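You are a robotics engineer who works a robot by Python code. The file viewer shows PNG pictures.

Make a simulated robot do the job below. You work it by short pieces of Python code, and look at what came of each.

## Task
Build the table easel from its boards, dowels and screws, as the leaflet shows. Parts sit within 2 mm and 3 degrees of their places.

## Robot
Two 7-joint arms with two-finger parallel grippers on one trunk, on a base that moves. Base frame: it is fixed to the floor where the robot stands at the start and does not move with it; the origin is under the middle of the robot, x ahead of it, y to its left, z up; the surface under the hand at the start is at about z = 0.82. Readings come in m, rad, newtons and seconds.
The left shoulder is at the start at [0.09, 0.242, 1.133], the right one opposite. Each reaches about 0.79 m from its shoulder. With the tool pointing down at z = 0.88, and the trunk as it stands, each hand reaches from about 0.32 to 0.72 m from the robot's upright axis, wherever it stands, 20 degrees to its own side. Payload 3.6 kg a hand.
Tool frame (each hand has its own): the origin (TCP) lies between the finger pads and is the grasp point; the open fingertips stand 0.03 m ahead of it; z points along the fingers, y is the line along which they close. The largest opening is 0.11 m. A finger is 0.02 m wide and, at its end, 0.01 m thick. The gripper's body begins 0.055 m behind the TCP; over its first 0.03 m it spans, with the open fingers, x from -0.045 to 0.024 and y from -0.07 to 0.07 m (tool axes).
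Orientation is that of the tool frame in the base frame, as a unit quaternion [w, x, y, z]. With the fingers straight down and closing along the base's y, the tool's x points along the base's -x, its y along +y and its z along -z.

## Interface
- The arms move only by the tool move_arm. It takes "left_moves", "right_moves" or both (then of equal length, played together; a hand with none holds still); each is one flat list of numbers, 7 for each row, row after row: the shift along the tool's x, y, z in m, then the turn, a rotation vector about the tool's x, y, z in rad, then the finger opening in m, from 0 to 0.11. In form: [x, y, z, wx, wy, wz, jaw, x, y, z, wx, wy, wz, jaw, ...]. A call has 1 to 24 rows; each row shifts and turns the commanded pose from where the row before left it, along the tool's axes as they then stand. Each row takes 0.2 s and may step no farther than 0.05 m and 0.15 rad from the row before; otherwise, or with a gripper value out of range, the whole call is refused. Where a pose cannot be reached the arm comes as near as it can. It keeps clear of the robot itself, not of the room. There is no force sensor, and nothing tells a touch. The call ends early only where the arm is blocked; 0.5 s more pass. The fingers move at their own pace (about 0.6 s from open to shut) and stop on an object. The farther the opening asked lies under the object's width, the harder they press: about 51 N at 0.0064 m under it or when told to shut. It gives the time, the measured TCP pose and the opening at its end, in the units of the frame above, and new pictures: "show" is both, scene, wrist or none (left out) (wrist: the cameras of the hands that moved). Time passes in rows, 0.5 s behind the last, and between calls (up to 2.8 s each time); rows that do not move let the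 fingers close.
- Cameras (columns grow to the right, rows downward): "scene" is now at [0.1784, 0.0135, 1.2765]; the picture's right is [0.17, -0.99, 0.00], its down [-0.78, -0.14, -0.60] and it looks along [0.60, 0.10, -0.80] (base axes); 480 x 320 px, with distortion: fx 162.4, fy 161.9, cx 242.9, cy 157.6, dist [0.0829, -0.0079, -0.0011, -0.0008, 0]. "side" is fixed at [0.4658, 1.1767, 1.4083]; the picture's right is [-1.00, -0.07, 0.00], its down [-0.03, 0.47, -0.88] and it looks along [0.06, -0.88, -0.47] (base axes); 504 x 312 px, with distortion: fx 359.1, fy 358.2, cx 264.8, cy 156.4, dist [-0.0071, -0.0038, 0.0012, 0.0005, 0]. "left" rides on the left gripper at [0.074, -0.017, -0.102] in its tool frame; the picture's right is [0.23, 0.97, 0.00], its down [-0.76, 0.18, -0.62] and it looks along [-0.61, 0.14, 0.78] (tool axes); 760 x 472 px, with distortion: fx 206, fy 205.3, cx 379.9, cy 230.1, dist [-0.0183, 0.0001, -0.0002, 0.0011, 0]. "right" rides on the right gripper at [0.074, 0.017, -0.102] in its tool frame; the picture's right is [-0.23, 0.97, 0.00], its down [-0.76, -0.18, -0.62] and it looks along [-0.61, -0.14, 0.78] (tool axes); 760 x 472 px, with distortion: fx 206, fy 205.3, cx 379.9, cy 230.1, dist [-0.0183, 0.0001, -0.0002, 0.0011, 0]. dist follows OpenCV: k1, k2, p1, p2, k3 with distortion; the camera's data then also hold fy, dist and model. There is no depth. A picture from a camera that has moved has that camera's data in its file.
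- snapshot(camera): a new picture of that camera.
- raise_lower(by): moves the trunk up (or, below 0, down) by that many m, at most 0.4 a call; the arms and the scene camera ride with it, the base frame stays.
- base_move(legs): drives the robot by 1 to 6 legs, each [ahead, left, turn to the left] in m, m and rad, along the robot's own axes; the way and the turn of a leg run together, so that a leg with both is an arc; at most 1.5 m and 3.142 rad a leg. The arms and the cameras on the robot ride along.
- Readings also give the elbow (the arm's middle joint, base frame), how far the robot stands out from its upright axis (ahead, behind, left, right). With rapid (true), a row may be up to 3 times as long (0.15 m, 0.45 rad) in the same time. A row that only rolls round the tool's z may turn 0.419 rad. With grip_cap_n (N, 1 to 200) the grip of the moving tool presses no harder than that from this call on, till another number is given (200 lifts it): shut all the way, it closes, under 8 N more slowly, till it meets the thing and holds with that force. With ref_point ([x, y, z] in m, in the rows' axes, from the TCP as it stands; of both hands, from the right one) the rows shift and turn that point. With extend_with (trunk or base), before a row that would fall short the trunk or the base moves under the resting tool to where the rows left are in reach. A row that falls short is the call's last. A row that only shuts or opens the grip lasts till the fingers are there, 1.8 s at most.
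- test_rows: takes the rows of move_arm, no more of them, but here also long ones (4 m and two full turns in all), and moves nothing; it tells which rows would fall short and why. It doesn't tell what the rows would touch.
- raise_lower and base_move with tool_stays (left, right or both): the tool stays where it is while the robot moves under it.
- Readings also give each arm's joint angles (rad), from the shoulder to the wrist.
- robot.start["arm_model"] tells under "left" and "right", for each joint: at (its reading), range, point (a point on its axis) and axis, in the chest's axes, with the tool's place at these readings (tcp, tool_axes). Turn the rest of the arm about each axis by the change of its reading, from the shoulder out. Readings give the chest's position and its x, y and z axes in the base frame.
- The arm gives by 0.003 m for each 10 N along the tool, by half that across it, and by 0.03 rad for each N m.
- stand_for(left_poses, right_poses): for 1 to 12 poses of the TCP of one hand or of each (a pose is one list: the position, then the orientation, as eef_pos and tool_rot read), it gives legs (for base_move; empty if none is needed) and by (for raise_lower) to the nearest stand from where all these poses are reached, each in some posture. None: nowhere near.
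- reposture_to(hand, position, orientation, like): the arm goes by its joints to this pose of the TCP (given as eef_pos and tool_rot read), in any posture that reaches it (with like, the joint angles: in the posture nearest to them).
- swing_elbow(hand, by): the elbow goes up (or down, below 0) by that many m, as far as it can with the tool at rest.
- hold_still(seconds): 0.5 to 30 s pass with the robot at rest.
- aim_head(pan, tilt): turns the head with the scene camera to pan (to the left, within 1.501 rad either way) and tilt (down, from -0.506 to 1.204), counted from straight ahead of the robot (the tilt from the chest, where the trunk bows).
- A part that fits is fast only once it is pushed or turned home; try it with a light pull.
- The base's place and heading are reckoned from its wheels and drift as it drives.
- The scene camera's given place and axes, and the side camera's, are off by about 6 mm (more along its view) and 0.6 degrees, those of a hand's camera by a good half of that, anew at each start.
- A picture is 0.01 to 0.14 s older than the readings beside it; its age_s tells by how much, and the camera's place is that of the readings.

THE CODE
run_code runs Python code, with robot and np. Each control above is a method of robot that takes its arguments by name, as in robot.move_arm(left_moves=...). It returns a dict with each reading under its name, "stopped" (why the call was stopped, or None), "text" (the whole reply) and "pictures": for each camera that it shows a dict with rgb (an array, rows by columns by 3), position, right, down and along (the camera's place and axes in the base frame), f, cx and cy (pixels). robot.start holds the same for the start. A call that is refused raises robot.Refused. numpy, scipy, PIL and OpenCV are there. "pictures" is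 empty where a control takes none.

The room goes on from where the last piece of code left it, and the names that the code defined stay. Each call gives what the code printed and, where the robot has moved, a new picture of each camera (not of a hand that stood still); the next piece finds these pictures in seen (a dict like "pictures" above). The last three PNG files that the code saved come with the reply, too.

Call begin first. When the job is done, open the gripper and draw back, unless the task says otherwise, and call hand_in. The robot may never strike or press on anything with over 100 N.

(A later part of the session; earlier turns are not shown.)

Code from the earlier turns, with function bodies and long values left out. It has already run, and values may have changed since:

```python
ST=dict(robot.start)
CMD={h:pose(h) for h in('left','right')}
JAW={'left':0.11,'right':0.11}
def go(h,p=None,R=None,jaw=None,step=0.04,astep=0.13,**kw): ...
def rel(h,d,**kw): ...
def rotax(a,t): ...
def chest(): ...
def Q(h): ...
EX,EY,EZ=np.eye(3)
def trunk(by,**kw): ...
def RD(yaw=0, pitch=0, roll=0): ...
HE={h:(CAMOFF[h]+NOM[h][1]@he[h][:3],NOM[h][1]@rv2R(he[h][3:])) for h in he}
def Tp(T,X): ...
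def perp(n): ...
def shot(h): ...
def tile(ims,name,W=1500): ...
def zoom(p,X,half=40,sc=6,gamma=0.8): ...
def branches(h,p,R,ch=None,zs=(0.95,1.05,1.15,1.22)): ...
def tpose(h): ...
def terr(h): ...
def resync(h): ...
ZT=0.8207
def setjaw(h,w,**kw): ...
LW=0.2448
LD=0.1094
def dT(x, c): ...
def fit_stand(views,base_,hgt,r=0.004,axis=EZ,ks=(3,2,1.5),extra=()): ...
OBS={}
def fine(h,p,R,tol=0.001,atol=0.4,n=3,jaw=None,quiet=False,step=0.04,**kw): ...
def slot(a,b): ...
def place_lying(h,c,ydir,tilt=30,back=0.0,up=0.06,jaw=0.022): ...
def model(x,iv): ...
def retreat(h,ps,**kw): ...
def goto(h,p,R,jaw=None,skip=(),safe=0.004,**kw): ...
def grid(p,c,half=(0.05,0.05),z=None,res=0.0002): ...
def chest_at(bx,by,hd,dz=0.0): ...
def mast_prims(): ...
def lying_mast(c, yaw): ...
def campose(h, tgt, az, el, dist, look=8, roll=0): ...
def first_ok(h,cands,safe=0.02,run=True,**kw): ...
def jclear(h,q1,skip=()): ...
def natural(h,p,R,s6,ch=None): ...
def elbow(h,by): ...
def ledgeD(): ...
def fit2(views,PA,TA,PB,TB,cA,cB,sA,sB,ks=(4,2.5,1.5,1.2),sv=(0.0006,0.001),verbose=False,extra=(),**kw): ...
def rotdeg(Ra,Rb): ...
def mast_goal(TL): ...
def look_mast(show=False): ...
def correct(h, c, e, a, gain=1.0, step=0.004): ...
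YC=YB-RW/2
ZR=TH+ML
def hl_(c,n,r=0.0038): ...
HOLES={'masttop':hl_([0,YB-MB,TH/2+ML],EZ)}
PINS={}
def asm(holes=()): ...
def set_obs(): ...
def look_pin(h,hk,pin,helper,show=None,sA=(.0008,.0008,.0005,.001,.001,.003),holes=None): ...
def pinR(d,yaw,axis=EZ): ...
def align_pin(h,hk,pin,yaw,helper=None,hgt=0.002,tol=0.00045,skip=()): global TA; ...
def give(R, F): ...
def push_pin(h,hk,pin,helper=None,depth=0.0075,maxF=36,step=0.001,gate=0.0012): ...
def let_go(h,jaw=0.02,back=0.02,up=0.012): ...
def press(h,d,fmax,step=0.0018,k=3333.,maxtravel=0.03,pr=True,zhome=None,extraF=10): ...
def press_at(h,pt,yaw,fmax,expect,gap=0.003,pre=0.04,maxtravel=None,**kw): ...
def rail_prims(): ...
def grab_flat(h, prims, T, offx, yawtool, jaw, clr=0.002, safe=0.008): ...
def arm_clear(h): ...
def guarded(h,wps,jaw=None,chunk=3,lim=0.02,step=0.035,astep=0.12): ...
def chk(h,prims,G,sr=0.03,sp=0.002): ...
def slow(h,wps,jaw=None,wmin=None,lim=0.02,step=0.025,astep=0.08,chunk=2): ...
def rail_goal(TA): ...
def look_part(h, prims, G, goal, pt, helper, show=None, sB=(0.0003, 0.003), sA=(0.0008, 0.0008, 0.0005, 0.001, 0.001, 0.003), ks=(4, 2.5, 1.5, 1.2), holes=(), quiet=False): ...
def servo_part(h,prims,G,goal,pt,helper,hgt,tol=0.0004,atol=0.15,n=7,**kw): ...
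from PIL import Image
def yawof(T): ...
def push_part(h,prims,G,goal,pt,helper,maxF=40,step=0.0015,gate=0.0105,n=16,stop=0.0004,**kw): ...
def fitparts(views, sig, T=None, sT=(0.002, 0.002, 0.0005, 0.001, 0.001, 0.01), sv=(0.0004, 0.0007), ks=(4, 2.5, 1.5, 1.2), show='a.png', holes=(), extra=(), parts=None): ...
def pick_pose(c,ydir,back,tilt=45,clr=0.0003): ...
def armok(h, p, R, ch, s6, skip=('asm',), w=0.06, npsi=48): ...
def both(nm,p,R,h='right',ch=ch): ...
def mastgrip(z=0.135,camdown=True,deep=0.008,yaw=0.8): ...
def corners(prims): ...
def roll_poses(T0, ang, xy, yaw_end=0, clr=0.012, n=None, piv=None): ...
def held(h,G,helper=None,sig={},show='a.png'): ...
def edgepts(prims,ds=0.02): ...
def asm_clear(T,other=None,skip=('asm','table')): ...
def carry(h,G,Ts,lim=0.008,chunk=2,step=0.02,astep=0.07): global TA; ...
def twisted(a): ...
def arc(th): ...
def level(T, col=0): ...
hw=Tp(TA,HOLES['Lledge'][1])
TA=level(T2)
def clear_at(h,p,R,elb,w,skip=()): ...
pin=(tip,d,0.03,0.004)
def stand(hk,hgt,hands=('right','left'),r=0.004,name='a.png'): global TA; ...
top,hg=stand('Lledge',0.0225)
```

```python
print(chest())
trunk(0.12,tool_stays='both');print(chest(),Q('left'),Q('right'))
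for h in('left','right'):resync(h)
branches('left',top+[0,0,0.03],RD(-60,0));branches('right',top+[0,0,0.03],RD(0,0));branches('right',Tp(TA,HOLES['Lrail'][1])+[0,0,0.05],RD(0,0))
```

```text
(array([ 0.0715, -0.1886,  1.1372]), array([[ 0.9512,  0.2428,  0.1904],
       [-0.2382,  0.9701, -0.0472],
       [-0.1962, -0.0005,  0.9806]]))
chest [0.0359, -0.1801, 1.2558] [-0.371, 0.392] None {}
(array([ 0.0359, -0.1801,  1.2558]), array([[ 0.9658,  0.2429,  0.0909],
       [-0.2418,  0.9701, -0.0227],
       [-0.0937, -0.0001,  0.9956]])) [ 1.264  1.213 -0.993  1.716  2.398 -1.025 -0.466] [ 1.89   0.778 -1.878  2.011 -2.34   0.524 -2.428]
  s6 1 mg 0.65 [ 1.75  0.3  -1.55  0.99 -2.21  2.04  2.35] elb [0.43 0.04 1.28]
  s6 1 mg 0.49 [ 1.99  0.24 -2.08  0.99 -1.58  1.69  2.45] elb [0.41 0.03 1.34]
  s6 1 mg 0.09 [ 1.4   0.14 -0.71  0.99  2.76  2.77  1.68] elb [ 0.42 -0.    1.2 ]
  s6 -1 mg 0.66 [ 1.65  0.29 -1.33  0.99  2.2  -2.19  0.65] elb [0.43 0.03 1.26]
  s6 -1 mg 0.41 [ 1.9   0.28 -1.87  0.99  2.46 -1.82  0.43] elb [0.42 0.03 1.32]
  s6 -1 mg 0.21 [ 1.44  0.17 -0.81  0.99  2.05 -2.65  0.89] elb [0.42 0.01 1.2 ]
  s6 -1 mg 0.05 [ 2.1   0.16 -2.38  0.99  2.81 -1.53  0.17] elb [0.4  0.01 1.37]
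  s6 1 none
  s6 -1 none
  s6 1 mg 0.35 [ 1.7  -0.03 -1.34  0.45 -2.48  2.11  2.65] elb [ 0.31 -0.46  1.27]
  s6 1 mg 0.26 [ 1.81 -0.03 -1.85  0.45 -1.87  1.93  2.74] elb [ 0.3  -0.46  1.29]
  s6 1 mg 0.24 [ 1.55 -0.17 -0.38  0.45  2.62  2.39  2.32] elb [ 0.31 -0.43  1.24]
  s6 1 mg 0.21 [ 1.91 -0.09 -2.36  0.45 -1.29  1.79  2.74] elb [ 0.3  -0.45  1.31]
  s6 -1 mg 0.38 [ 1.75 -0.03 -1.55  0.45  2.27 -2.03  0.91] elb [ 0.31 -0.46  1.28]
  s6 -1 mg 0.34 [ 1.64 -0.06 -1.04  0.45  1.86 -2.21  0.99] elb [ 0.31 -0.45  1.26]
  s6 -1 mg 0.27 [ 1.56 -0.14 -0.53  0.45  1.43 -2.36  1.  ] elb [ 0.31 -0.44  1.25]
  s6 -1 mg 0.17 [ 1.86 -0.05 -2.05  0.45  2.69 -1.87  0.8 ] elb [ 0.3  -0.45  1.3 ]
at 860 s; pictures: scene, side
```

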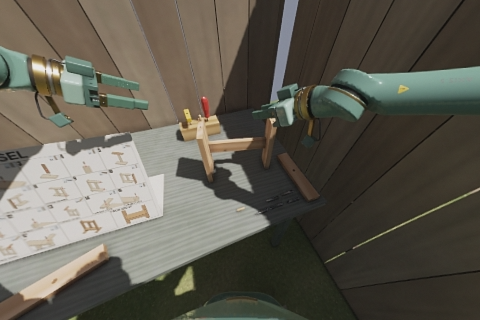

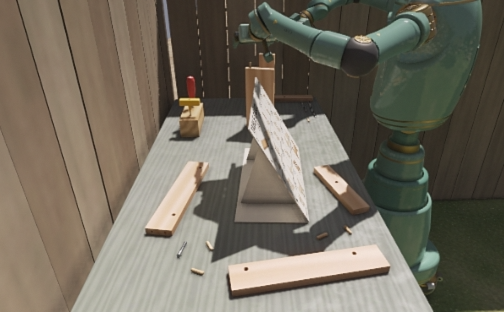

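```python
top,hg=stand('Lledge',0.0211);print(top,hg)
t,F=press_at('left',top,-60,80,hg-0.012)
top2,hg2=stand('Lledge',0.012,name='b.png')
```

```text
fit: pts [(236, 264), (158, 166)] med px 0.22
  frame [ 0.3 -0.  -0.3] [-0.02 -0.01 -0.09] sd [0.3 0.3 0.2]
 fit: pts [(38, 38), (38, 38)] med px 0.28
  stand [-0.7148  0.5915 20.8753 -0.6056  0.0716] [0.2585 0.1809 0.1803 0.428  0.3113]
[ 0.6206 -0.1782  1.0864] 0.020875343154288385
  press (mm,N) [(1.6, 1), (4.3, -2), (3.1, 8), (3.9, 11), (4.0, 17), (3.9, 23), (5.6, 23), (6.0, 28), (7.0, 31), (8.1, 33), (8.6, 37), (9.3, 41), (9.8, 45), (10.8, 48), (10.9, 54), (12.5, 54), (12.8, 59), (13.4, 63), (14.6, 65)] end [ 0.6199 -0.1785  1.1052] drift [-0.1 -0. ]
  sank 11.2 mm of 8.9 expected, 65 N
 fit: pts [(242, 259), (311, 328)] med px 0.16
  frame [ 0.2 -0.1 -0.5] [-0.02  0.01 -0.09] sd [0.3 0.3 0.2]
 fit: pts [(38, 38), (30, 31)] med px 0.28
  stand [-0.2158  0.9596  9.0876 -0.0882 -0.0246] [0.1854 0.1852 0.3007 0.3073 0.3184]
at 875 s; pictures: scene, left, side, a.png, b.png
```

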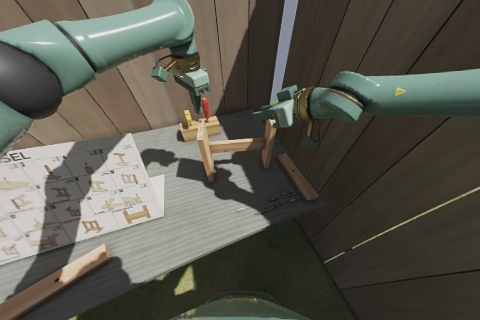

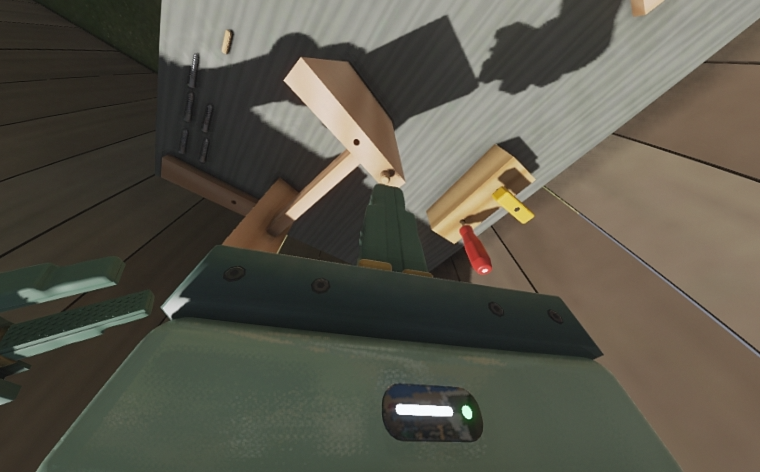

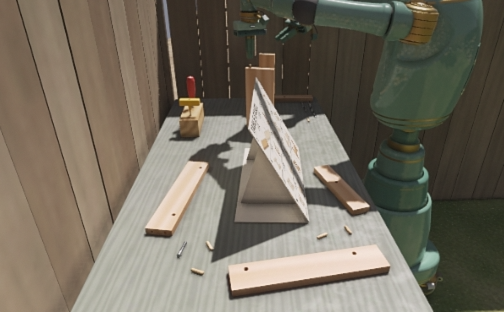

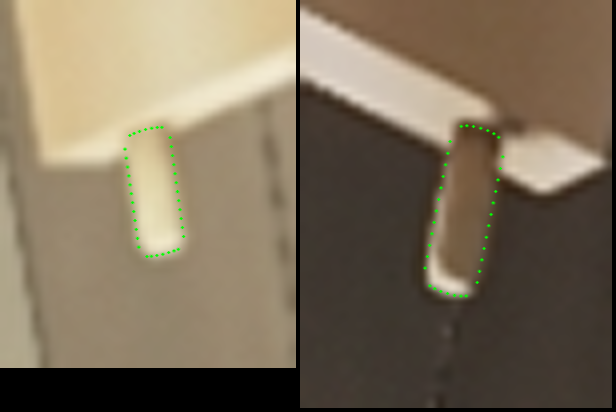

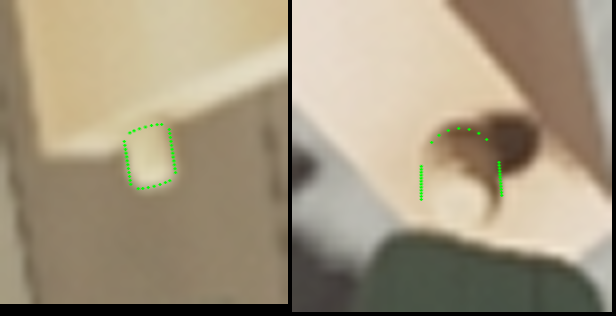

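```python
PINS['Lledge']=('cyl',HOLES['Lledge'][1],HOLES['Lledge'][1]+HOLES['Lledge'][2]*0.0093,0.004)
hr=Tp(TA,HOLES['Lrail'][1])
goto('right',[0.40,-0.5,1.2],RD(20,40),safe=0.01,quiet=True)
def camover(h,pt,dz,R,off=(0,0)): return np.array(pt)+[off[0],off[1],dz]-R@HE[h][0]
R=RD(83,10);p=camover('left',hr,0.07,R);print(p)
for yw in(83,-97):
    R=RD(yw,0);p=camover('left',hr,0.065,R);print(yw,p);branches('left',p,R);branches('right',p,R)
```

```text
[ 0.5822 -0.3329  1.052 ]
83 [ 0.5803 -0.3486  1.0334]
  s6 1 none
  s6 -1 none
  s6 1 mg 0.32 [ 1.59 -0.08 -1.55  0.59 -2.22  1.85  1.54] elb [ 0.31 -0.44  1.24]
  s6 1 mg 0.29 [ 1.73 -0.12 -2.04  0.59 -1.62  1.64  1.6 ] elb [ 0.31 -0.43  1.27]
  s6 1 mg 0.15 [ 1.33 -0.25 -0.48  0.59  2.72  2.25  1.12] elb [ 0.3  -0.4   1.19]
  s6 1 mg 0.04 [ 1.84 -0.21 -2.53  0.59 -1.03  1.49  1.55] elb [ 0.31 -0.41  1.29]
  s6 -1 mg 0.32 [ 1.59 -0.08 -1.55  0.59  2.09 -1.85 -0.44] elb [ 0.31 -0.44  1.24]
  s6 -1 mg 0.29 [ 1.73 -0.12 -2.04  0.59  2.51 -1.64 -0.56] elb [ 0.31 -0.43  1.27]
  s6 -1 mg 0.28 [ 1.45 -0.12 -1.06  0.59  1.7  -2.06 -0.37] elb [ 0.3  -0.43  1.21]
  s6 -1 mg 0.18 [ 1.34 -0.22 -0.58  0.59  1.28 -2.23 -0.39] elb [ 0.3  -0.41  1.19]
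-97 [ 0.6032 -0.4914  1.0334]
  s6 1 none
  s6 -1 none
  s6 1 none
  s6 -1 none
at 877 s; pictures: scene, right, side
```

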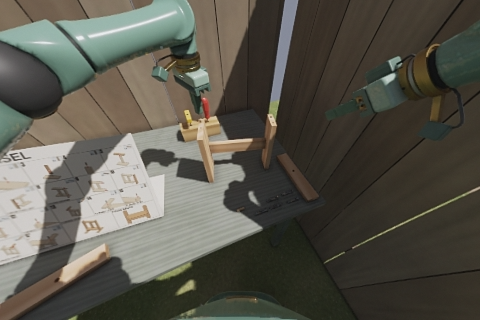

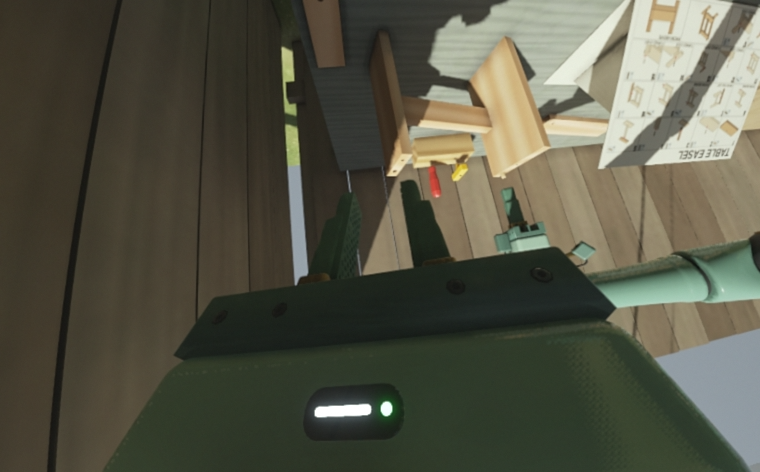

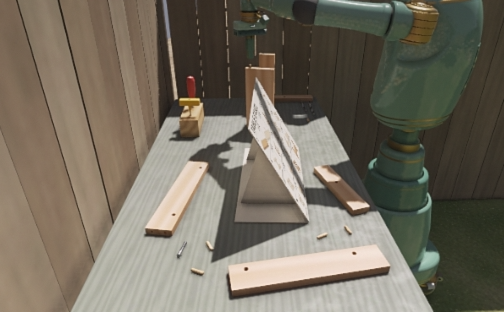

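```python
v=shot('left');ph=Tp(TA,HOLES['pLledge'][1]);print(v['position']-ph)
L=np.array(Image.open('leaflet.png'));print(L.shape)
tile([zoom(v,ph,12,20,0.5)],'a.png')
import os;print(os.listdir('.'))
```

```text
[-0.0187  0.0442  0.1613]
(1067, 1501, 3)
['now.json', '.link', 'leaflet.png', 'cal.pkl', '.new', 'a.png', '.mark', '.shown', 'printed.txt', 'pics', 'b.png']
at 877 s; pictures: a.png
```

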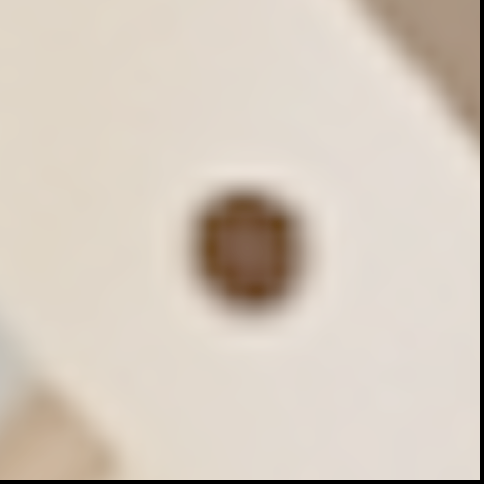

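View leaflet.png

```text
The path leaflet.png is not an absolute path, it should start with `/`. Maybe you meant /leaflet.png?
```

```python
tile([L[:,:1490]],'a.png')
```

```text
at 877 s; pictures: a.png
```

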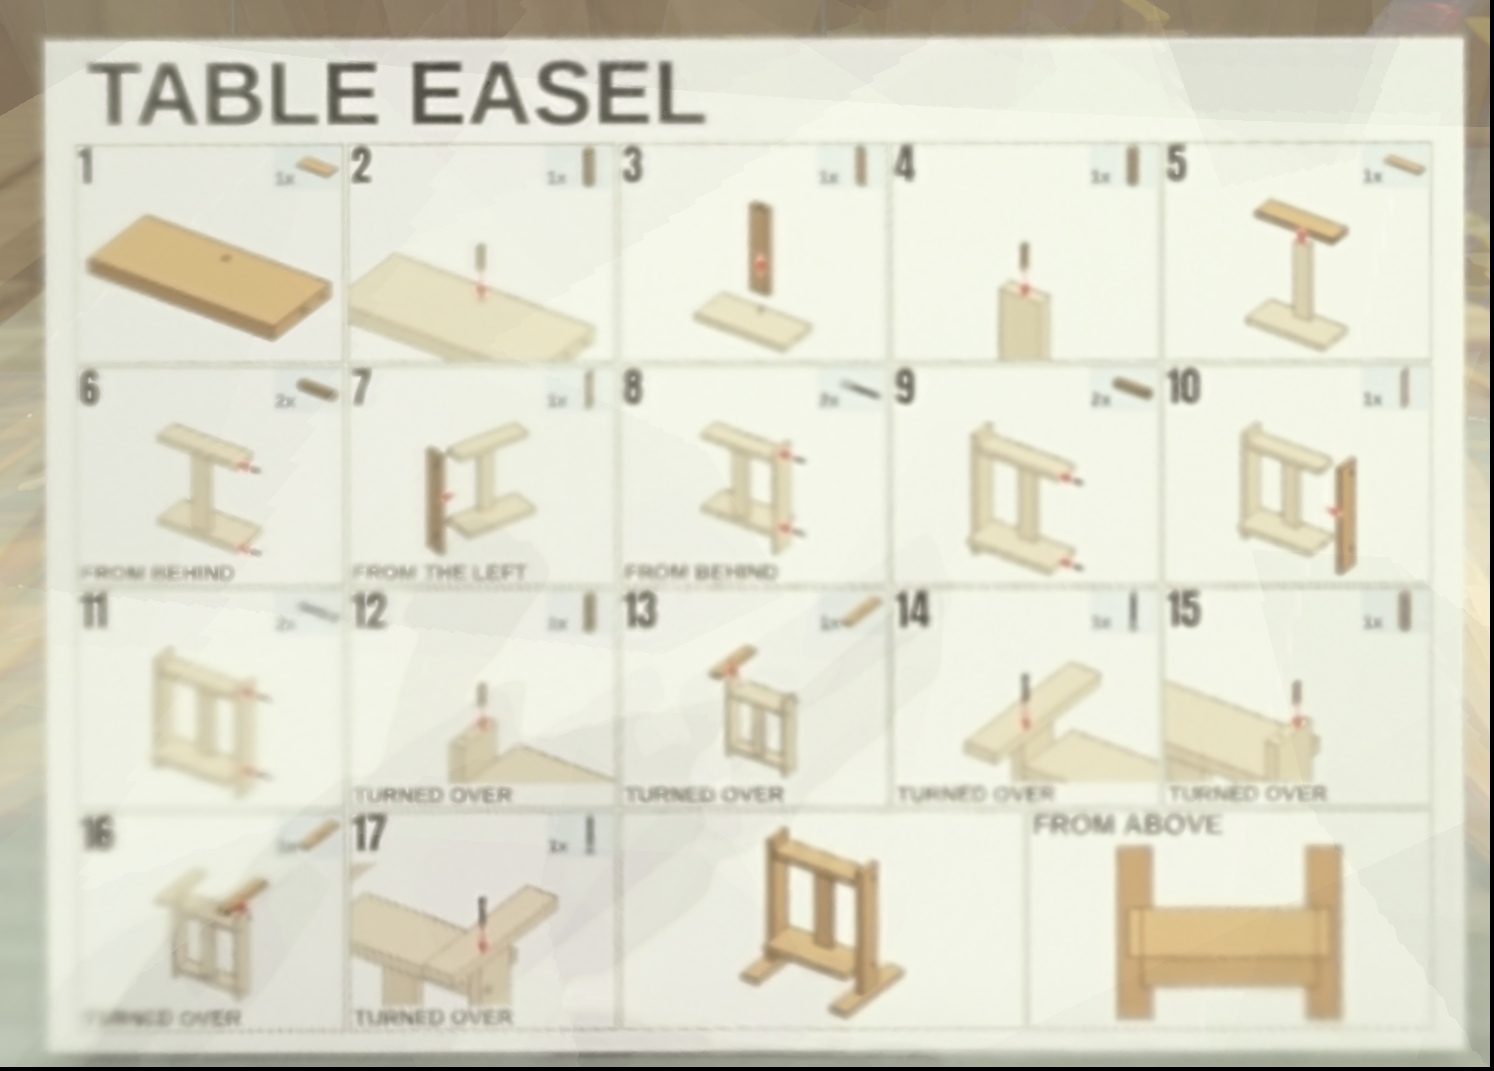

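```python
pc,Rc=campose('right',hw,52,14,0.27,look=6);goto('right',pc,Rc,safe=0.01,jaw=0.1)
top2,hg2=stand('Lledge',0.0095,name='b.png');v_before=shot('right')
R=RD(-60,0);fine('left',top2+[0,0,0.033],R,skip=('asm',),quiet=True,step=0.012)
t0=tpose('left')[0];off=CMD['left'][0][2]-t0[2];c0=CMD['left'][0].copy();log=[]
for s_ in list(np.arange(0.004,0.0205,0.003))+list(np.arange(0.0205,0.030,0.001)):
    go('left',c0-EZ*s_,quiet=True,check=False);t=tpose('left')[0];F=(t[2]-CMD['left'][0][2]+off)*3333;log.append((round(float(t[2]-0.03-hw[2])*1000,1),round(F)))
    if F>76 or (len(log)>5 and np.mean([l[0] for l in log[-2:]])<np.mean([l[0] for l in log[1:5]])-1.2):break
print(log);go('left',c0,quiet=True,check=False,step=0.008);rel('left',[0,0,0.012],quiet=True)
top3,hg3=stand('Lledge',0.009,name='b.png');tile([zoom(v_before,hw,22,14,0.7),zoom(shot('right'),hw,22,14,0.7)],'a.png')
```

```text
right at [ 0.5435 -0.3056  1.1628] w 0.1001 err mm [-1.3 -2.2 -1.4] deg [-0.3  -0.04 -0.08]
 fit: pts [(114, 119), (338, 358)] med px 0.16
  frame [ 0.2 -0.3 -0.3] [ 0.01  0.01 -0.08] sd [0.3 0.3 0.2]
 fit: pts [(38, 38), (28, 31)] med px 0.30
  stand [-0.3627  0.3801  9.8037 -0.2622  0.4779] [0.1823 0.1729 0.2247 0.3112 0.2935]
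[(9.2, -2), (8.9, 7), (8.8, 17), (8.7, 27), (9.3, 38), (8.7, 47), (8.7, 52), (8.7, 55), (9.0, 59), (9.2, 63), (8.9, 66), (8.5, 68), (8.2, 70), (7.8, 72), (8.2, 77)]
 fit: pts [(116, 119), (294, 322)] med px 0.16
  frame [-0.2 -0.7 -0.2] [-0.01  0.01 -0.  ] sd [0.3 0.3 0.2]
 fit: pts [(38, 38), (6, 6)] med px 0.36
  stand [ 0.1182  0.6533  8.4814 -0.0705  0.6436] [0.2797 0.2712 0.2587 0.5593 0.4532]
at 888 s; pictures: scene, right, left, side, b.png, a.png
```

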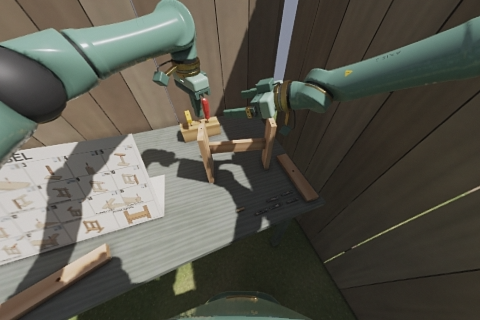

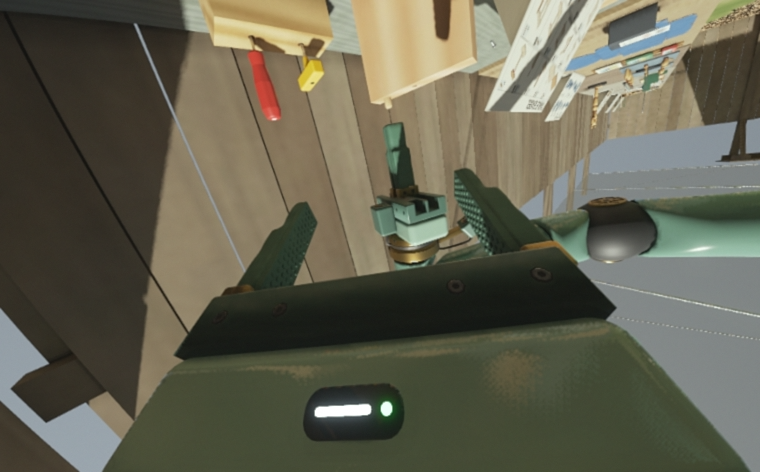

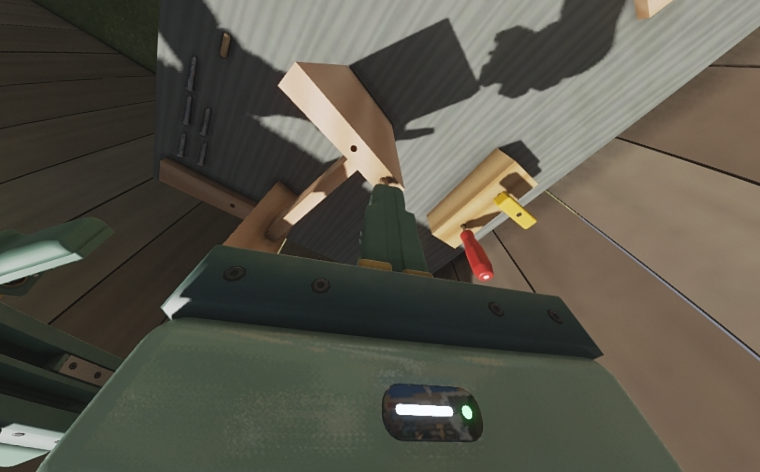

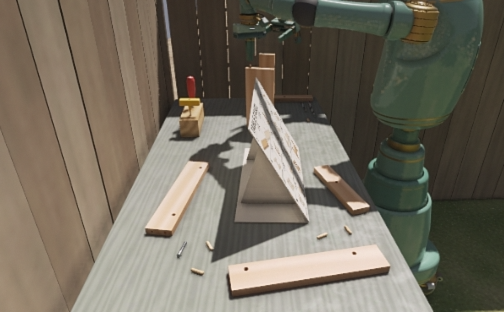

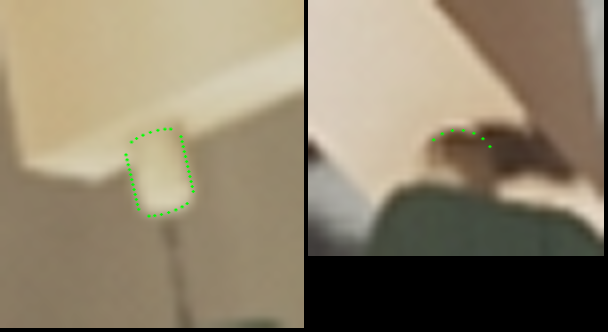

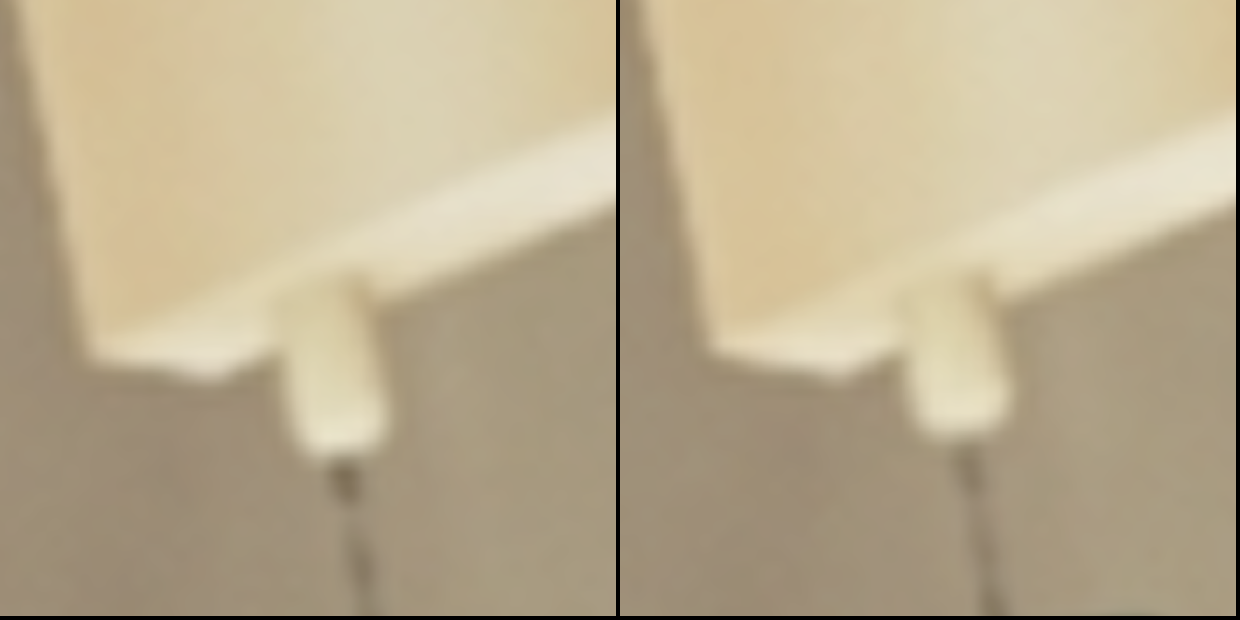

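```python
def probe(h,top,yaw,fmax=84,f0=60,maxsink=0.004):
    R=RD(yaw,0);fine(h,top+[0,0,0.033],R,skip=('asm',),quiet=True,step=0.012,jaw=0.0)
    t0=tpose(h)[0];off=CMD[h][0][2]-t0[2];c0=CMD[h][0].copy();log=[];s0=0.003+f0/3333
    for s_ in list(np.arange(0.005,s0,0.004))+list(np.arange(s0,0.036,0.0012)):
        go(h,c0-EZ*s_,quiet=True,check=False);t=tpose(h)[0];F=(t[2]-CMD[h][0][2]+off)*3333;log.append((round(float(t[2]-0.03-top[2])*1000,1),round(F)))
        if F>fmax or log[-1][0]<-maxsink*1000:break
    print('  probe',log);go(h,c0,quiet=True,check=False,step=0.008);rel(h,[0,0,0.012],quiet=True,check=False)
v_before=shot('right');probe('left',top3,-60,fmax=82)
top4,hg4=stand('Lledge',0.0085,name='b.png');tile([zoom(v_before,hw,22,14,0.7),zoom(shot('right'),hw,22,14,0.7)],'a.png')
```

```text
NOTE {'stopped in row 1 (left hand)': 'the arm was blocked; the commanded pose is now the measured one'}
STOPPED: stopped in row 1 (left hand): the arm was blocked; the commanded pose is now the measured one
left err [ 1.3243 -3.4152 26.3204] [-0.2907 -1.4205 -0.158 ]
NOTE {'stopped in row 1 (left hand)': 'the arm was blocked; the commanded pose is now the measured one'}
STOPPED: stopped in row 1 (left hand): the arm was blocked; the commanded pose is now the measured one
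left err [ 5.3243 -2.2152 27.7204] [-0.5933 -1.2471  0.2517]
NOTE {'stopped in row 1 (left hand)': 'the arm was blocked; the commanded pose is now the measured one'}
STOPPED: stopped in row 1 (left hand): the arm was blocked; the commanded pose is now the measured one
left err [ 5.6243 -0.8152 28.3204] [-0.2533 -1.5746  0.262 ]
NOTE {'stopped in row 1 (left hand)': 'the arm was blocked; the commanded pose is now the measured one'}
STOPPED: stopped in row 1 (left hand): the arm was blocked; the commanded pose is now the measured one
left err [ 8.7243 -2.3152 32.1204] [-0.2759 -2.0938  0.0526]
NOTE {'stopped in row 1 (left hand)': 'the arm was blocked; the commanded pose is now the measured one'}
STOPPED: stopped in row 1 (left hand): the arm was blocked; the commanded pose is now the measured one
left err [ 7.6243  0.1848 31.2204] [-0.4764 -1.7164  0.3502]
  probe [(0.1, 2), (-0.1, 15), (-0.0, 29), (1.0, 45), (-0.0, 55), (-0.0, 55), (-0.5, 58), (-0.5, 62), (-0.5, 66), (-0.5, 70), (-0.5, 74), (-1.0, 76), (-1.0, 80), (-1.7, -6), (-1.5, -6), (-1.7, -5), (-0.2, -8), (-1.0, -4)]
 fit: pts [(29, 118), (117, 336)] med px 0.32
  frame [2.5 0.3 0.4] [ 0.01  0.   -0.12] sd [0.3 0.4 0.3]
 fit: pts [(13, 38), (15, 22)] med px 0.15
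  stand [ 1.042  -0.1201  7.5829  1.5225 -0.4695] [0.1681 0.3862 0.2895 0.2605 0.497 ]
at 902 s; pictures: scene, left, side, b.png, a.png
```

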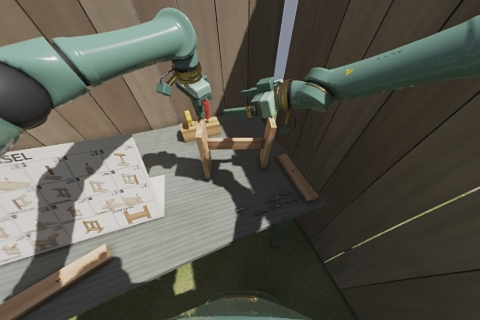

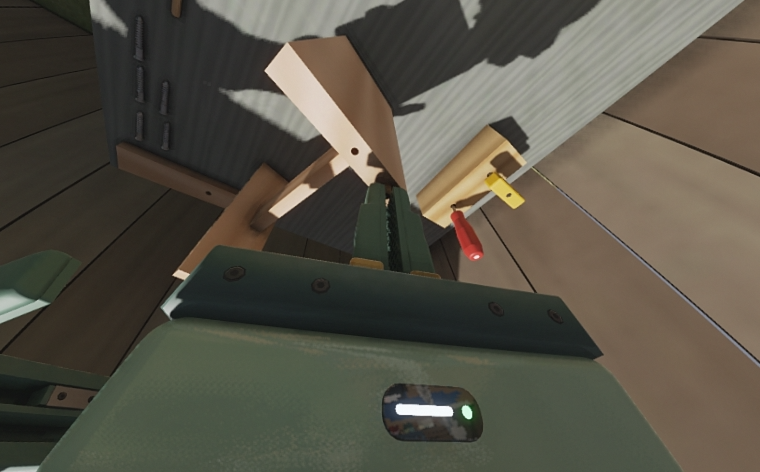

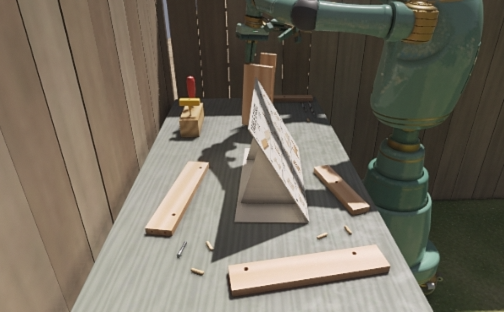

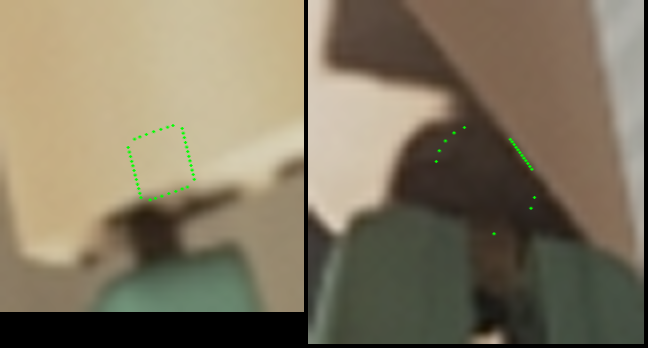

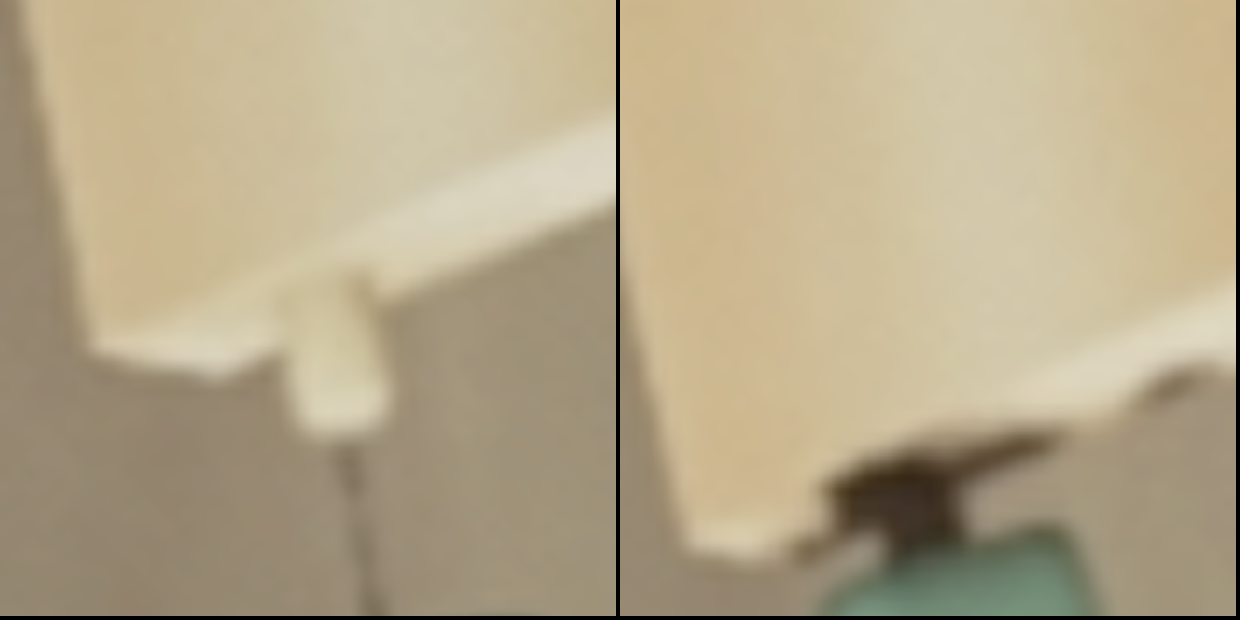

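```python
print(ST['left_width'],JAW,tpose('left')[0],CMD['left'][0],top3,terr('left'))
V=[shot('left'),shot('right')]
Tg_=dT(np.r_[0,0,0,np.radians(3),0,0],Tp(TA,[LW/2,YC,ZR]))@TA
T2=fitparts(V,{'ledge':[.0005]*3+[.003,.003,.05],'rail':[.0005]*3+[.003,.003,.05]},T=Tg_,sT=(.005,.005,.005,.03,.03,.03),ks=(12,8,5,3,1.5))
print(T2, [(k,((Tp(T2,corners(v))[:,2].min()-ZT)*1000).round(1)) for k,v in fitparts.parts.items()])
```

```text
0.0042 {'left': 0.0, 'right': 0.1} [ 0.6221 -0.1807  1.1143] [ 0.6206 -0.1781  1.119 ] [ 0.6206 -0.1781  1.074 ] (array([ 1.5, -2.6, -4.6]), array([ 0.14,  0.04, -0.08]))
 fit: pts [(221, 291), (61, 100)] med px 0.21
  frame [3.7 4.  0.9] [ 1.98 -3.12 -1.65] sd [0.4 0.6 0.5]
   ledge [ 0.86 -0.59 -0.5 ] [0.14 0.56 2.67] sd [0.45 0.28 0.43] [0.13 0.13 0.21]
   rail [-0.5  -0.44  0.51] [-0.02 -0.14 -0.03] sd [0.48 0.28 0.47] [0.17 0.17 0.27]
[[ 0.0564  0.987  -0.1504  0.5936]
 [ 0.086  -0.1548 -0.9842 -0.1761]
 [-0.9947  0.0425 -0.0936  0.9609]
 [ 0.      0.      0.      1.    ]] [('ledge', np.float64(12.4)), ('mast', np.float64(94.1)), ('rail', np.float64(-5.4))]
at 902 s; pictures: a.png
```

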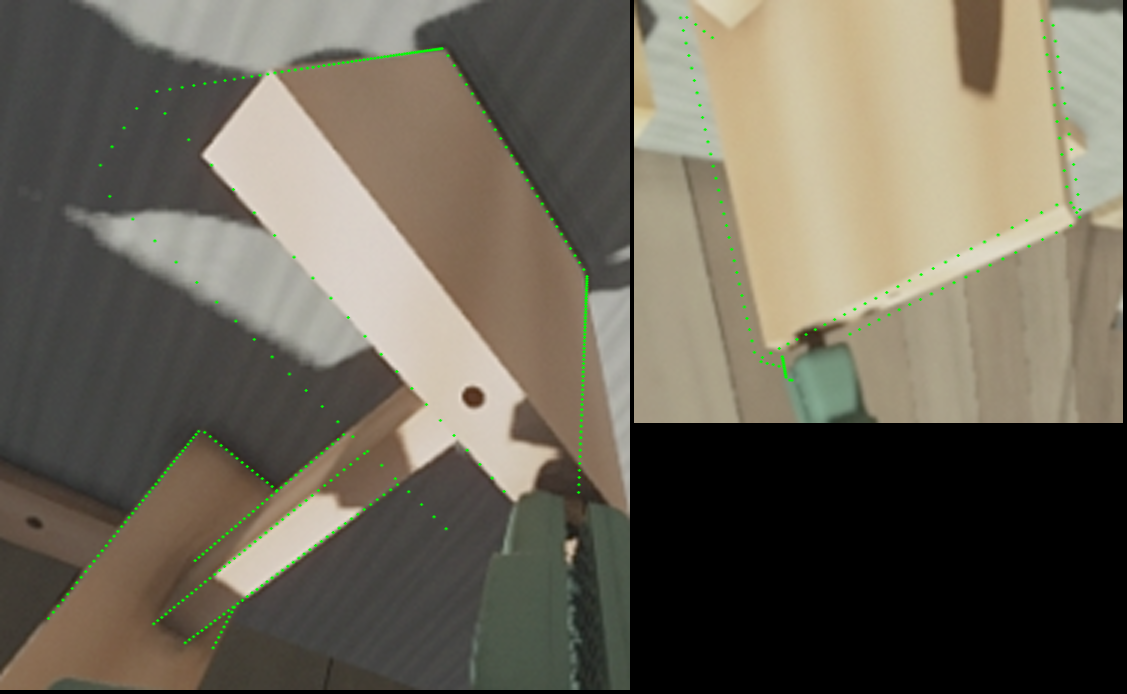

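```python
for i in range(6):
    r=rel('left',[0,0,-0.002],quiet=True,check=False,step=0.002);print(tpose('left')[0],terr('left')[0],ST['left_width'])
V=[shot('left'),shot('right')]
T2=fitparts(V,{'ledge':[.0005]*3+[.003,.003,.03],'rail':[.0005]*3+[.003,.003,.03]},sT=(.004,.004,.002,.01,.01,.02),ks=(8,5,3,1.5))
```

```text
[ 0.6223 -0.1804  1.1151] [ 1.8 -2.3 -1.8] 0.0042
[ 0.6223 -0.1809  1.1131] [ 1.8 -2.8 -1.9] 0.0043
[ 0.6227 -0.1791  1.1117] [ 2.1 -1.  -1.3] 0.0042
[ 0.6228 -0.179   1.1103] [ 2.2 -1.  -0.7] 0.0042
[ 0.6228 -0.1786  1.1103] [ 2.2 -0.5  1.3] 0.0042
[ 0.6227 -0.1791  1.1107] [ 2.2 -1.   3.7] 0.0042
 fit: pts [(283, 343), (87, 90)] med px 0.16
  frame [9.9 2.6 2.3] [ 1.26 -0.62 -2.74] sd [0.4 0.5 0.5]
   ledge [ 0.65 -0.67 -0.2 ] [0.09 0.28 4.93] sd [0.43 0.29 0.4 ] [0.11 0.12 0.19]
   rail [-0.11  0.    0.2 ] [-0.04 -0.04 -0.27] sd [0.48 0.27 0.46] [0.17 0.16 0.22]
at 905 s; pictures: scene, left, side, a.png
```

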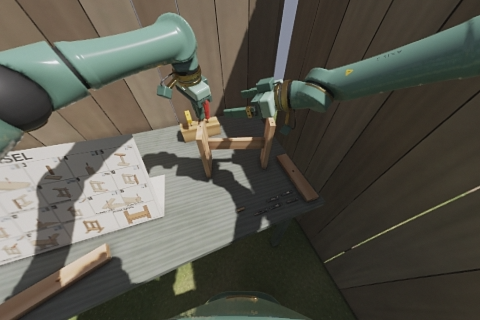

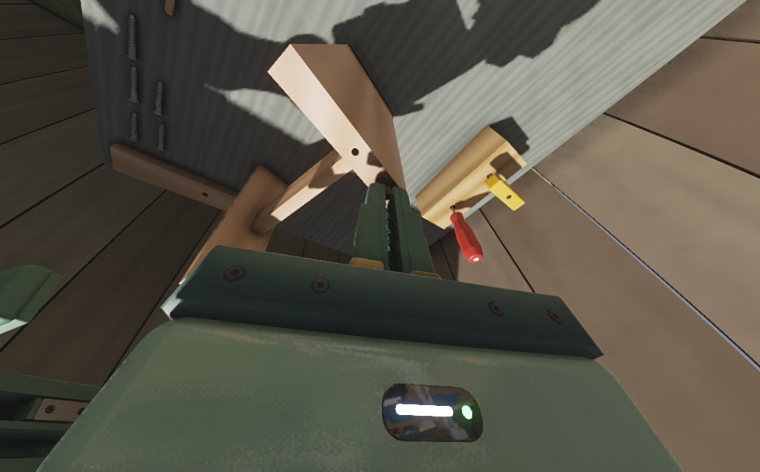

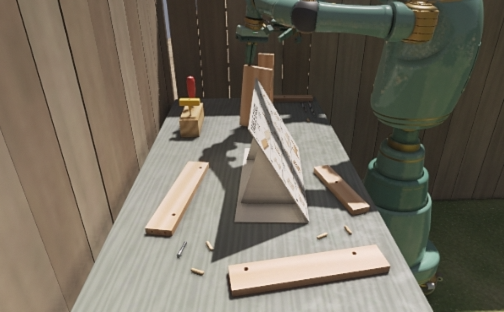

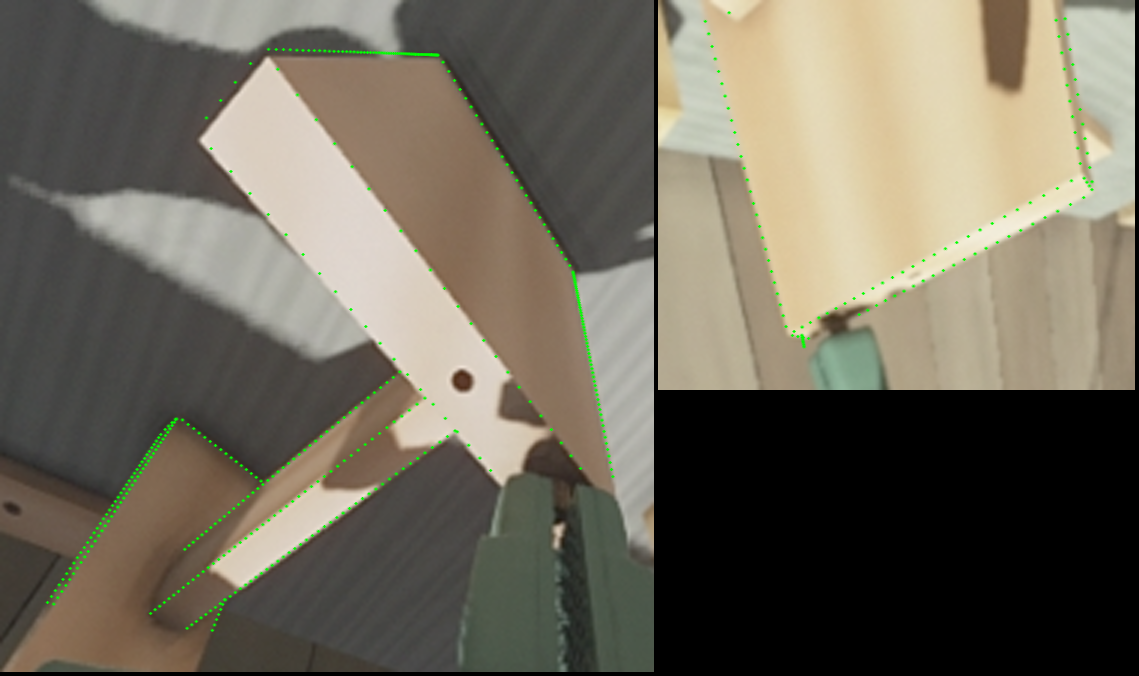

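```python
Tl=T2@fitparts.parts['ledge'][0][1];cc=Tp(Tl,[LW/2,-LD/2,0]);ang=np.arcsin(Tl[2,1]);print(cc,np.degrees(ang),Tl[:3,2])
t0=tpose('left')[0];ax=Tl[:3,2]
sg=1 if abs((rotax(ax,ang)@Tl[:3,1])[2])<abs((rotax(ax,-ang)@Tl[:3,1])[2]) else -1
dtop=t0-EZ*0.03
for f in np.linspace(0,1,9)[1:]:
    d=cc+rotax(ax,sg*ang*f)@(dtop-cc)-dtop;go('left',t0+d+[0,0,-0.0008],quiet=True,check=False,step=0.004)
print(d,tpose('left')[0],terr('left')[0],ST['left_width'])
V=[shot('left'),shot('right')]
T3=fitparts(V,{'ledge':[.0005]*3+[.003,.003,.03],'rail':[.0005]*3+[.003,.003,.03]},T=level(dT(np.r_[0,0,0,0,0,-0.045],Tp(T2,[0,YC,ZR]))@T2),sT=(.004,.004,.002,.01,.01,.02),ks=(8,5,3,1.5));print(T3)
```

```text
[ 0.5602 -0.1592  0.8206] 5.360121976191279 [-0.1743 -0.9843 -0.0282]
[ 0.0237 -0.004  -0.0072] [ 0.6472 -0.1838  1.103 ] [ 0.8 -0.8  0.3] 0.0039
 fit: pts [(238, 260), (87, 96)] med px 0.15
  frame [-1.1 -2.   0.1] [ 0.32  2.31 -0.77] sd [0.4 0.5 0.5]
   ledge [ 0.55 -0.2   0.14] [0.03 0.08 2.11] sd [0.45 0.26 0.42] [0.11 0.14 0.22]
   rail [ 0.2  -1.12 -0.21] [-0.04  0.05  2.35] sd [0.48 0.27 0.46] [0.17 0.17 0.27]
[[-0.0402  0.9723 -0.2302  0.6141]
 [ 0.0058 -0.2301 -0.9731 -0.1739]
 [-0.9992 -0.0405  0.0036  0.9435]
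 [ 0.      0.      0.      1.    ]]
at 909 s; pictures: scene, left, side, a.png
```

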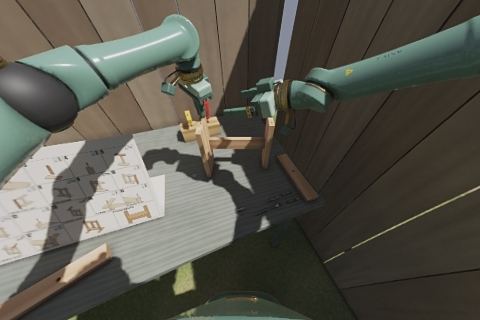

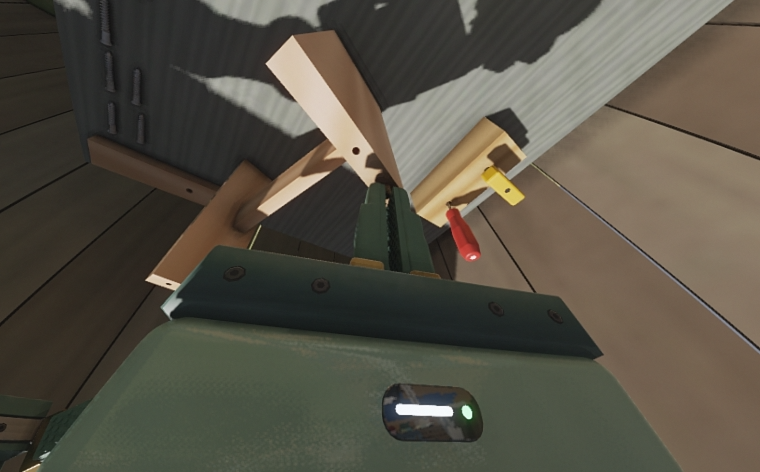

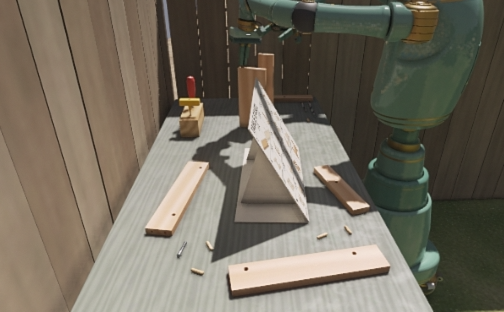

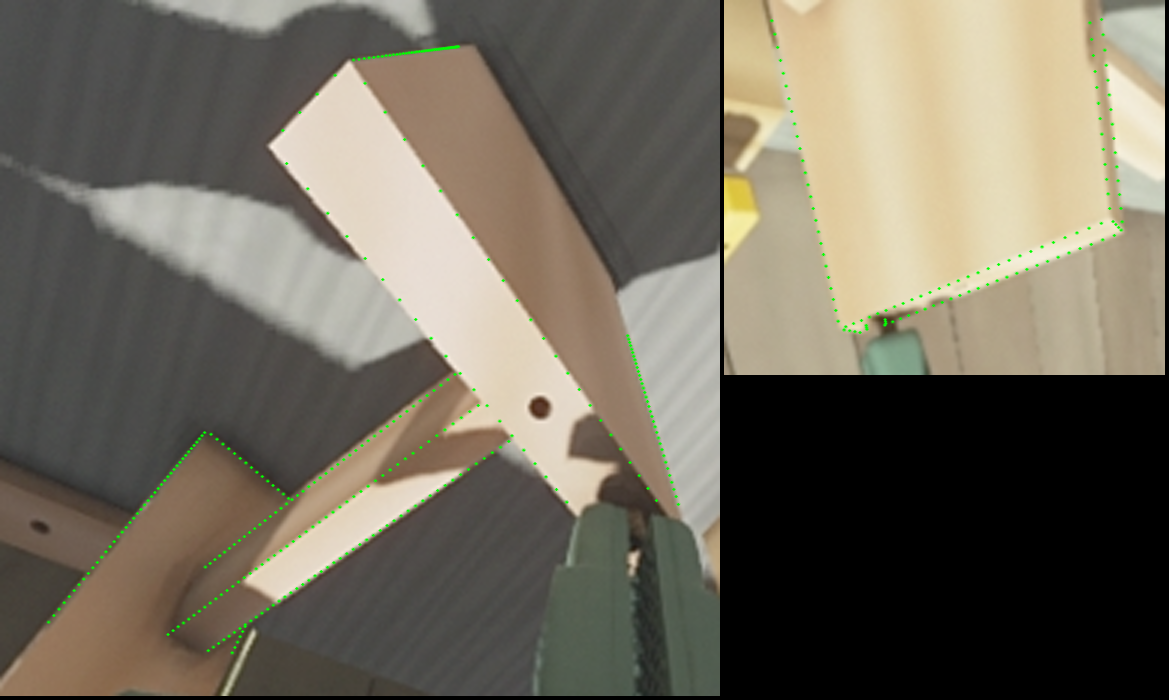

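```python
setjaw('left',0.012);setjaw('left',0.03);rel('left',[0,0,0.035],step=0.01,quiet=True,check=False)
TA=level(T3);PINS.clear();set_obs()
goto('right',[0.47,-0.36,1.15],RD(35,45),safe=0.01,quiet=True)
V=[shot('left'),shot('right')]
T3=fitparts(V,{'ledge':[.0003]*3+[.002,.002,.01],'rail':[.0005]*3+[.002,.002,.01],'mast':[.0003]*3+[.002,.002,.05]},sT=(.004,.004,.0003,.0005,.0005,.02),ks=(6,4,2.5,1.5,1.2),holes=list(HOLES));print(T3)
TA=level(T3);top4,hg4=stand('Lledge',0.008,name='b.png')
```

```text
fit: pts [(305, 324), (460, 511)] med px 0.16
  frame [-0.2  0.9 -0.2] [-0.01  0.    0.09] sd [0.4 0.3 0.2]
   ledge [ 0.29  0.38 -0.02] [ 0.    0.03 -0.06] sd [0.2  0.16 0.14] [0.08 0.06 0.07]
   rail [-0.27 -0.46 -0.02] [-0.04  0.05  0.37] sd [0.25 0.26 0.16] [0.1  0.07 0.11]
   mast [-0.12 -0.19  0.  ] [-0.06 -0.04 -3.51] sd [0.2  0.17 0.3 ] [0.08 0.09 0.2 ]
[[-0.0001  0.9735 -0.2287  0.6137]
 [-0.0002 -0.2287 -0.9735 -0.173 ]
 [-1.     -0.      0.0002  0.9428]
 [ 0.      0.      0.      1.    ]]
 fit: pts [(425, 456), (241, 281)] med px 0.23
  frame [0.4 0.2 0.3] [-0.01  0.01 -0.08] sd [0.3 0.3 0.2]
 fit: pts [(37, 37), (32, 38)] med px 0.26
  stand [ 0.0062  0.869   7.1826 -0.5933 -0.0165] [0.2026 0.2205 0.4659 0.3245 0.3519]
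at 914 s; pictures: scene, right, left, side, a.png, b.png
```

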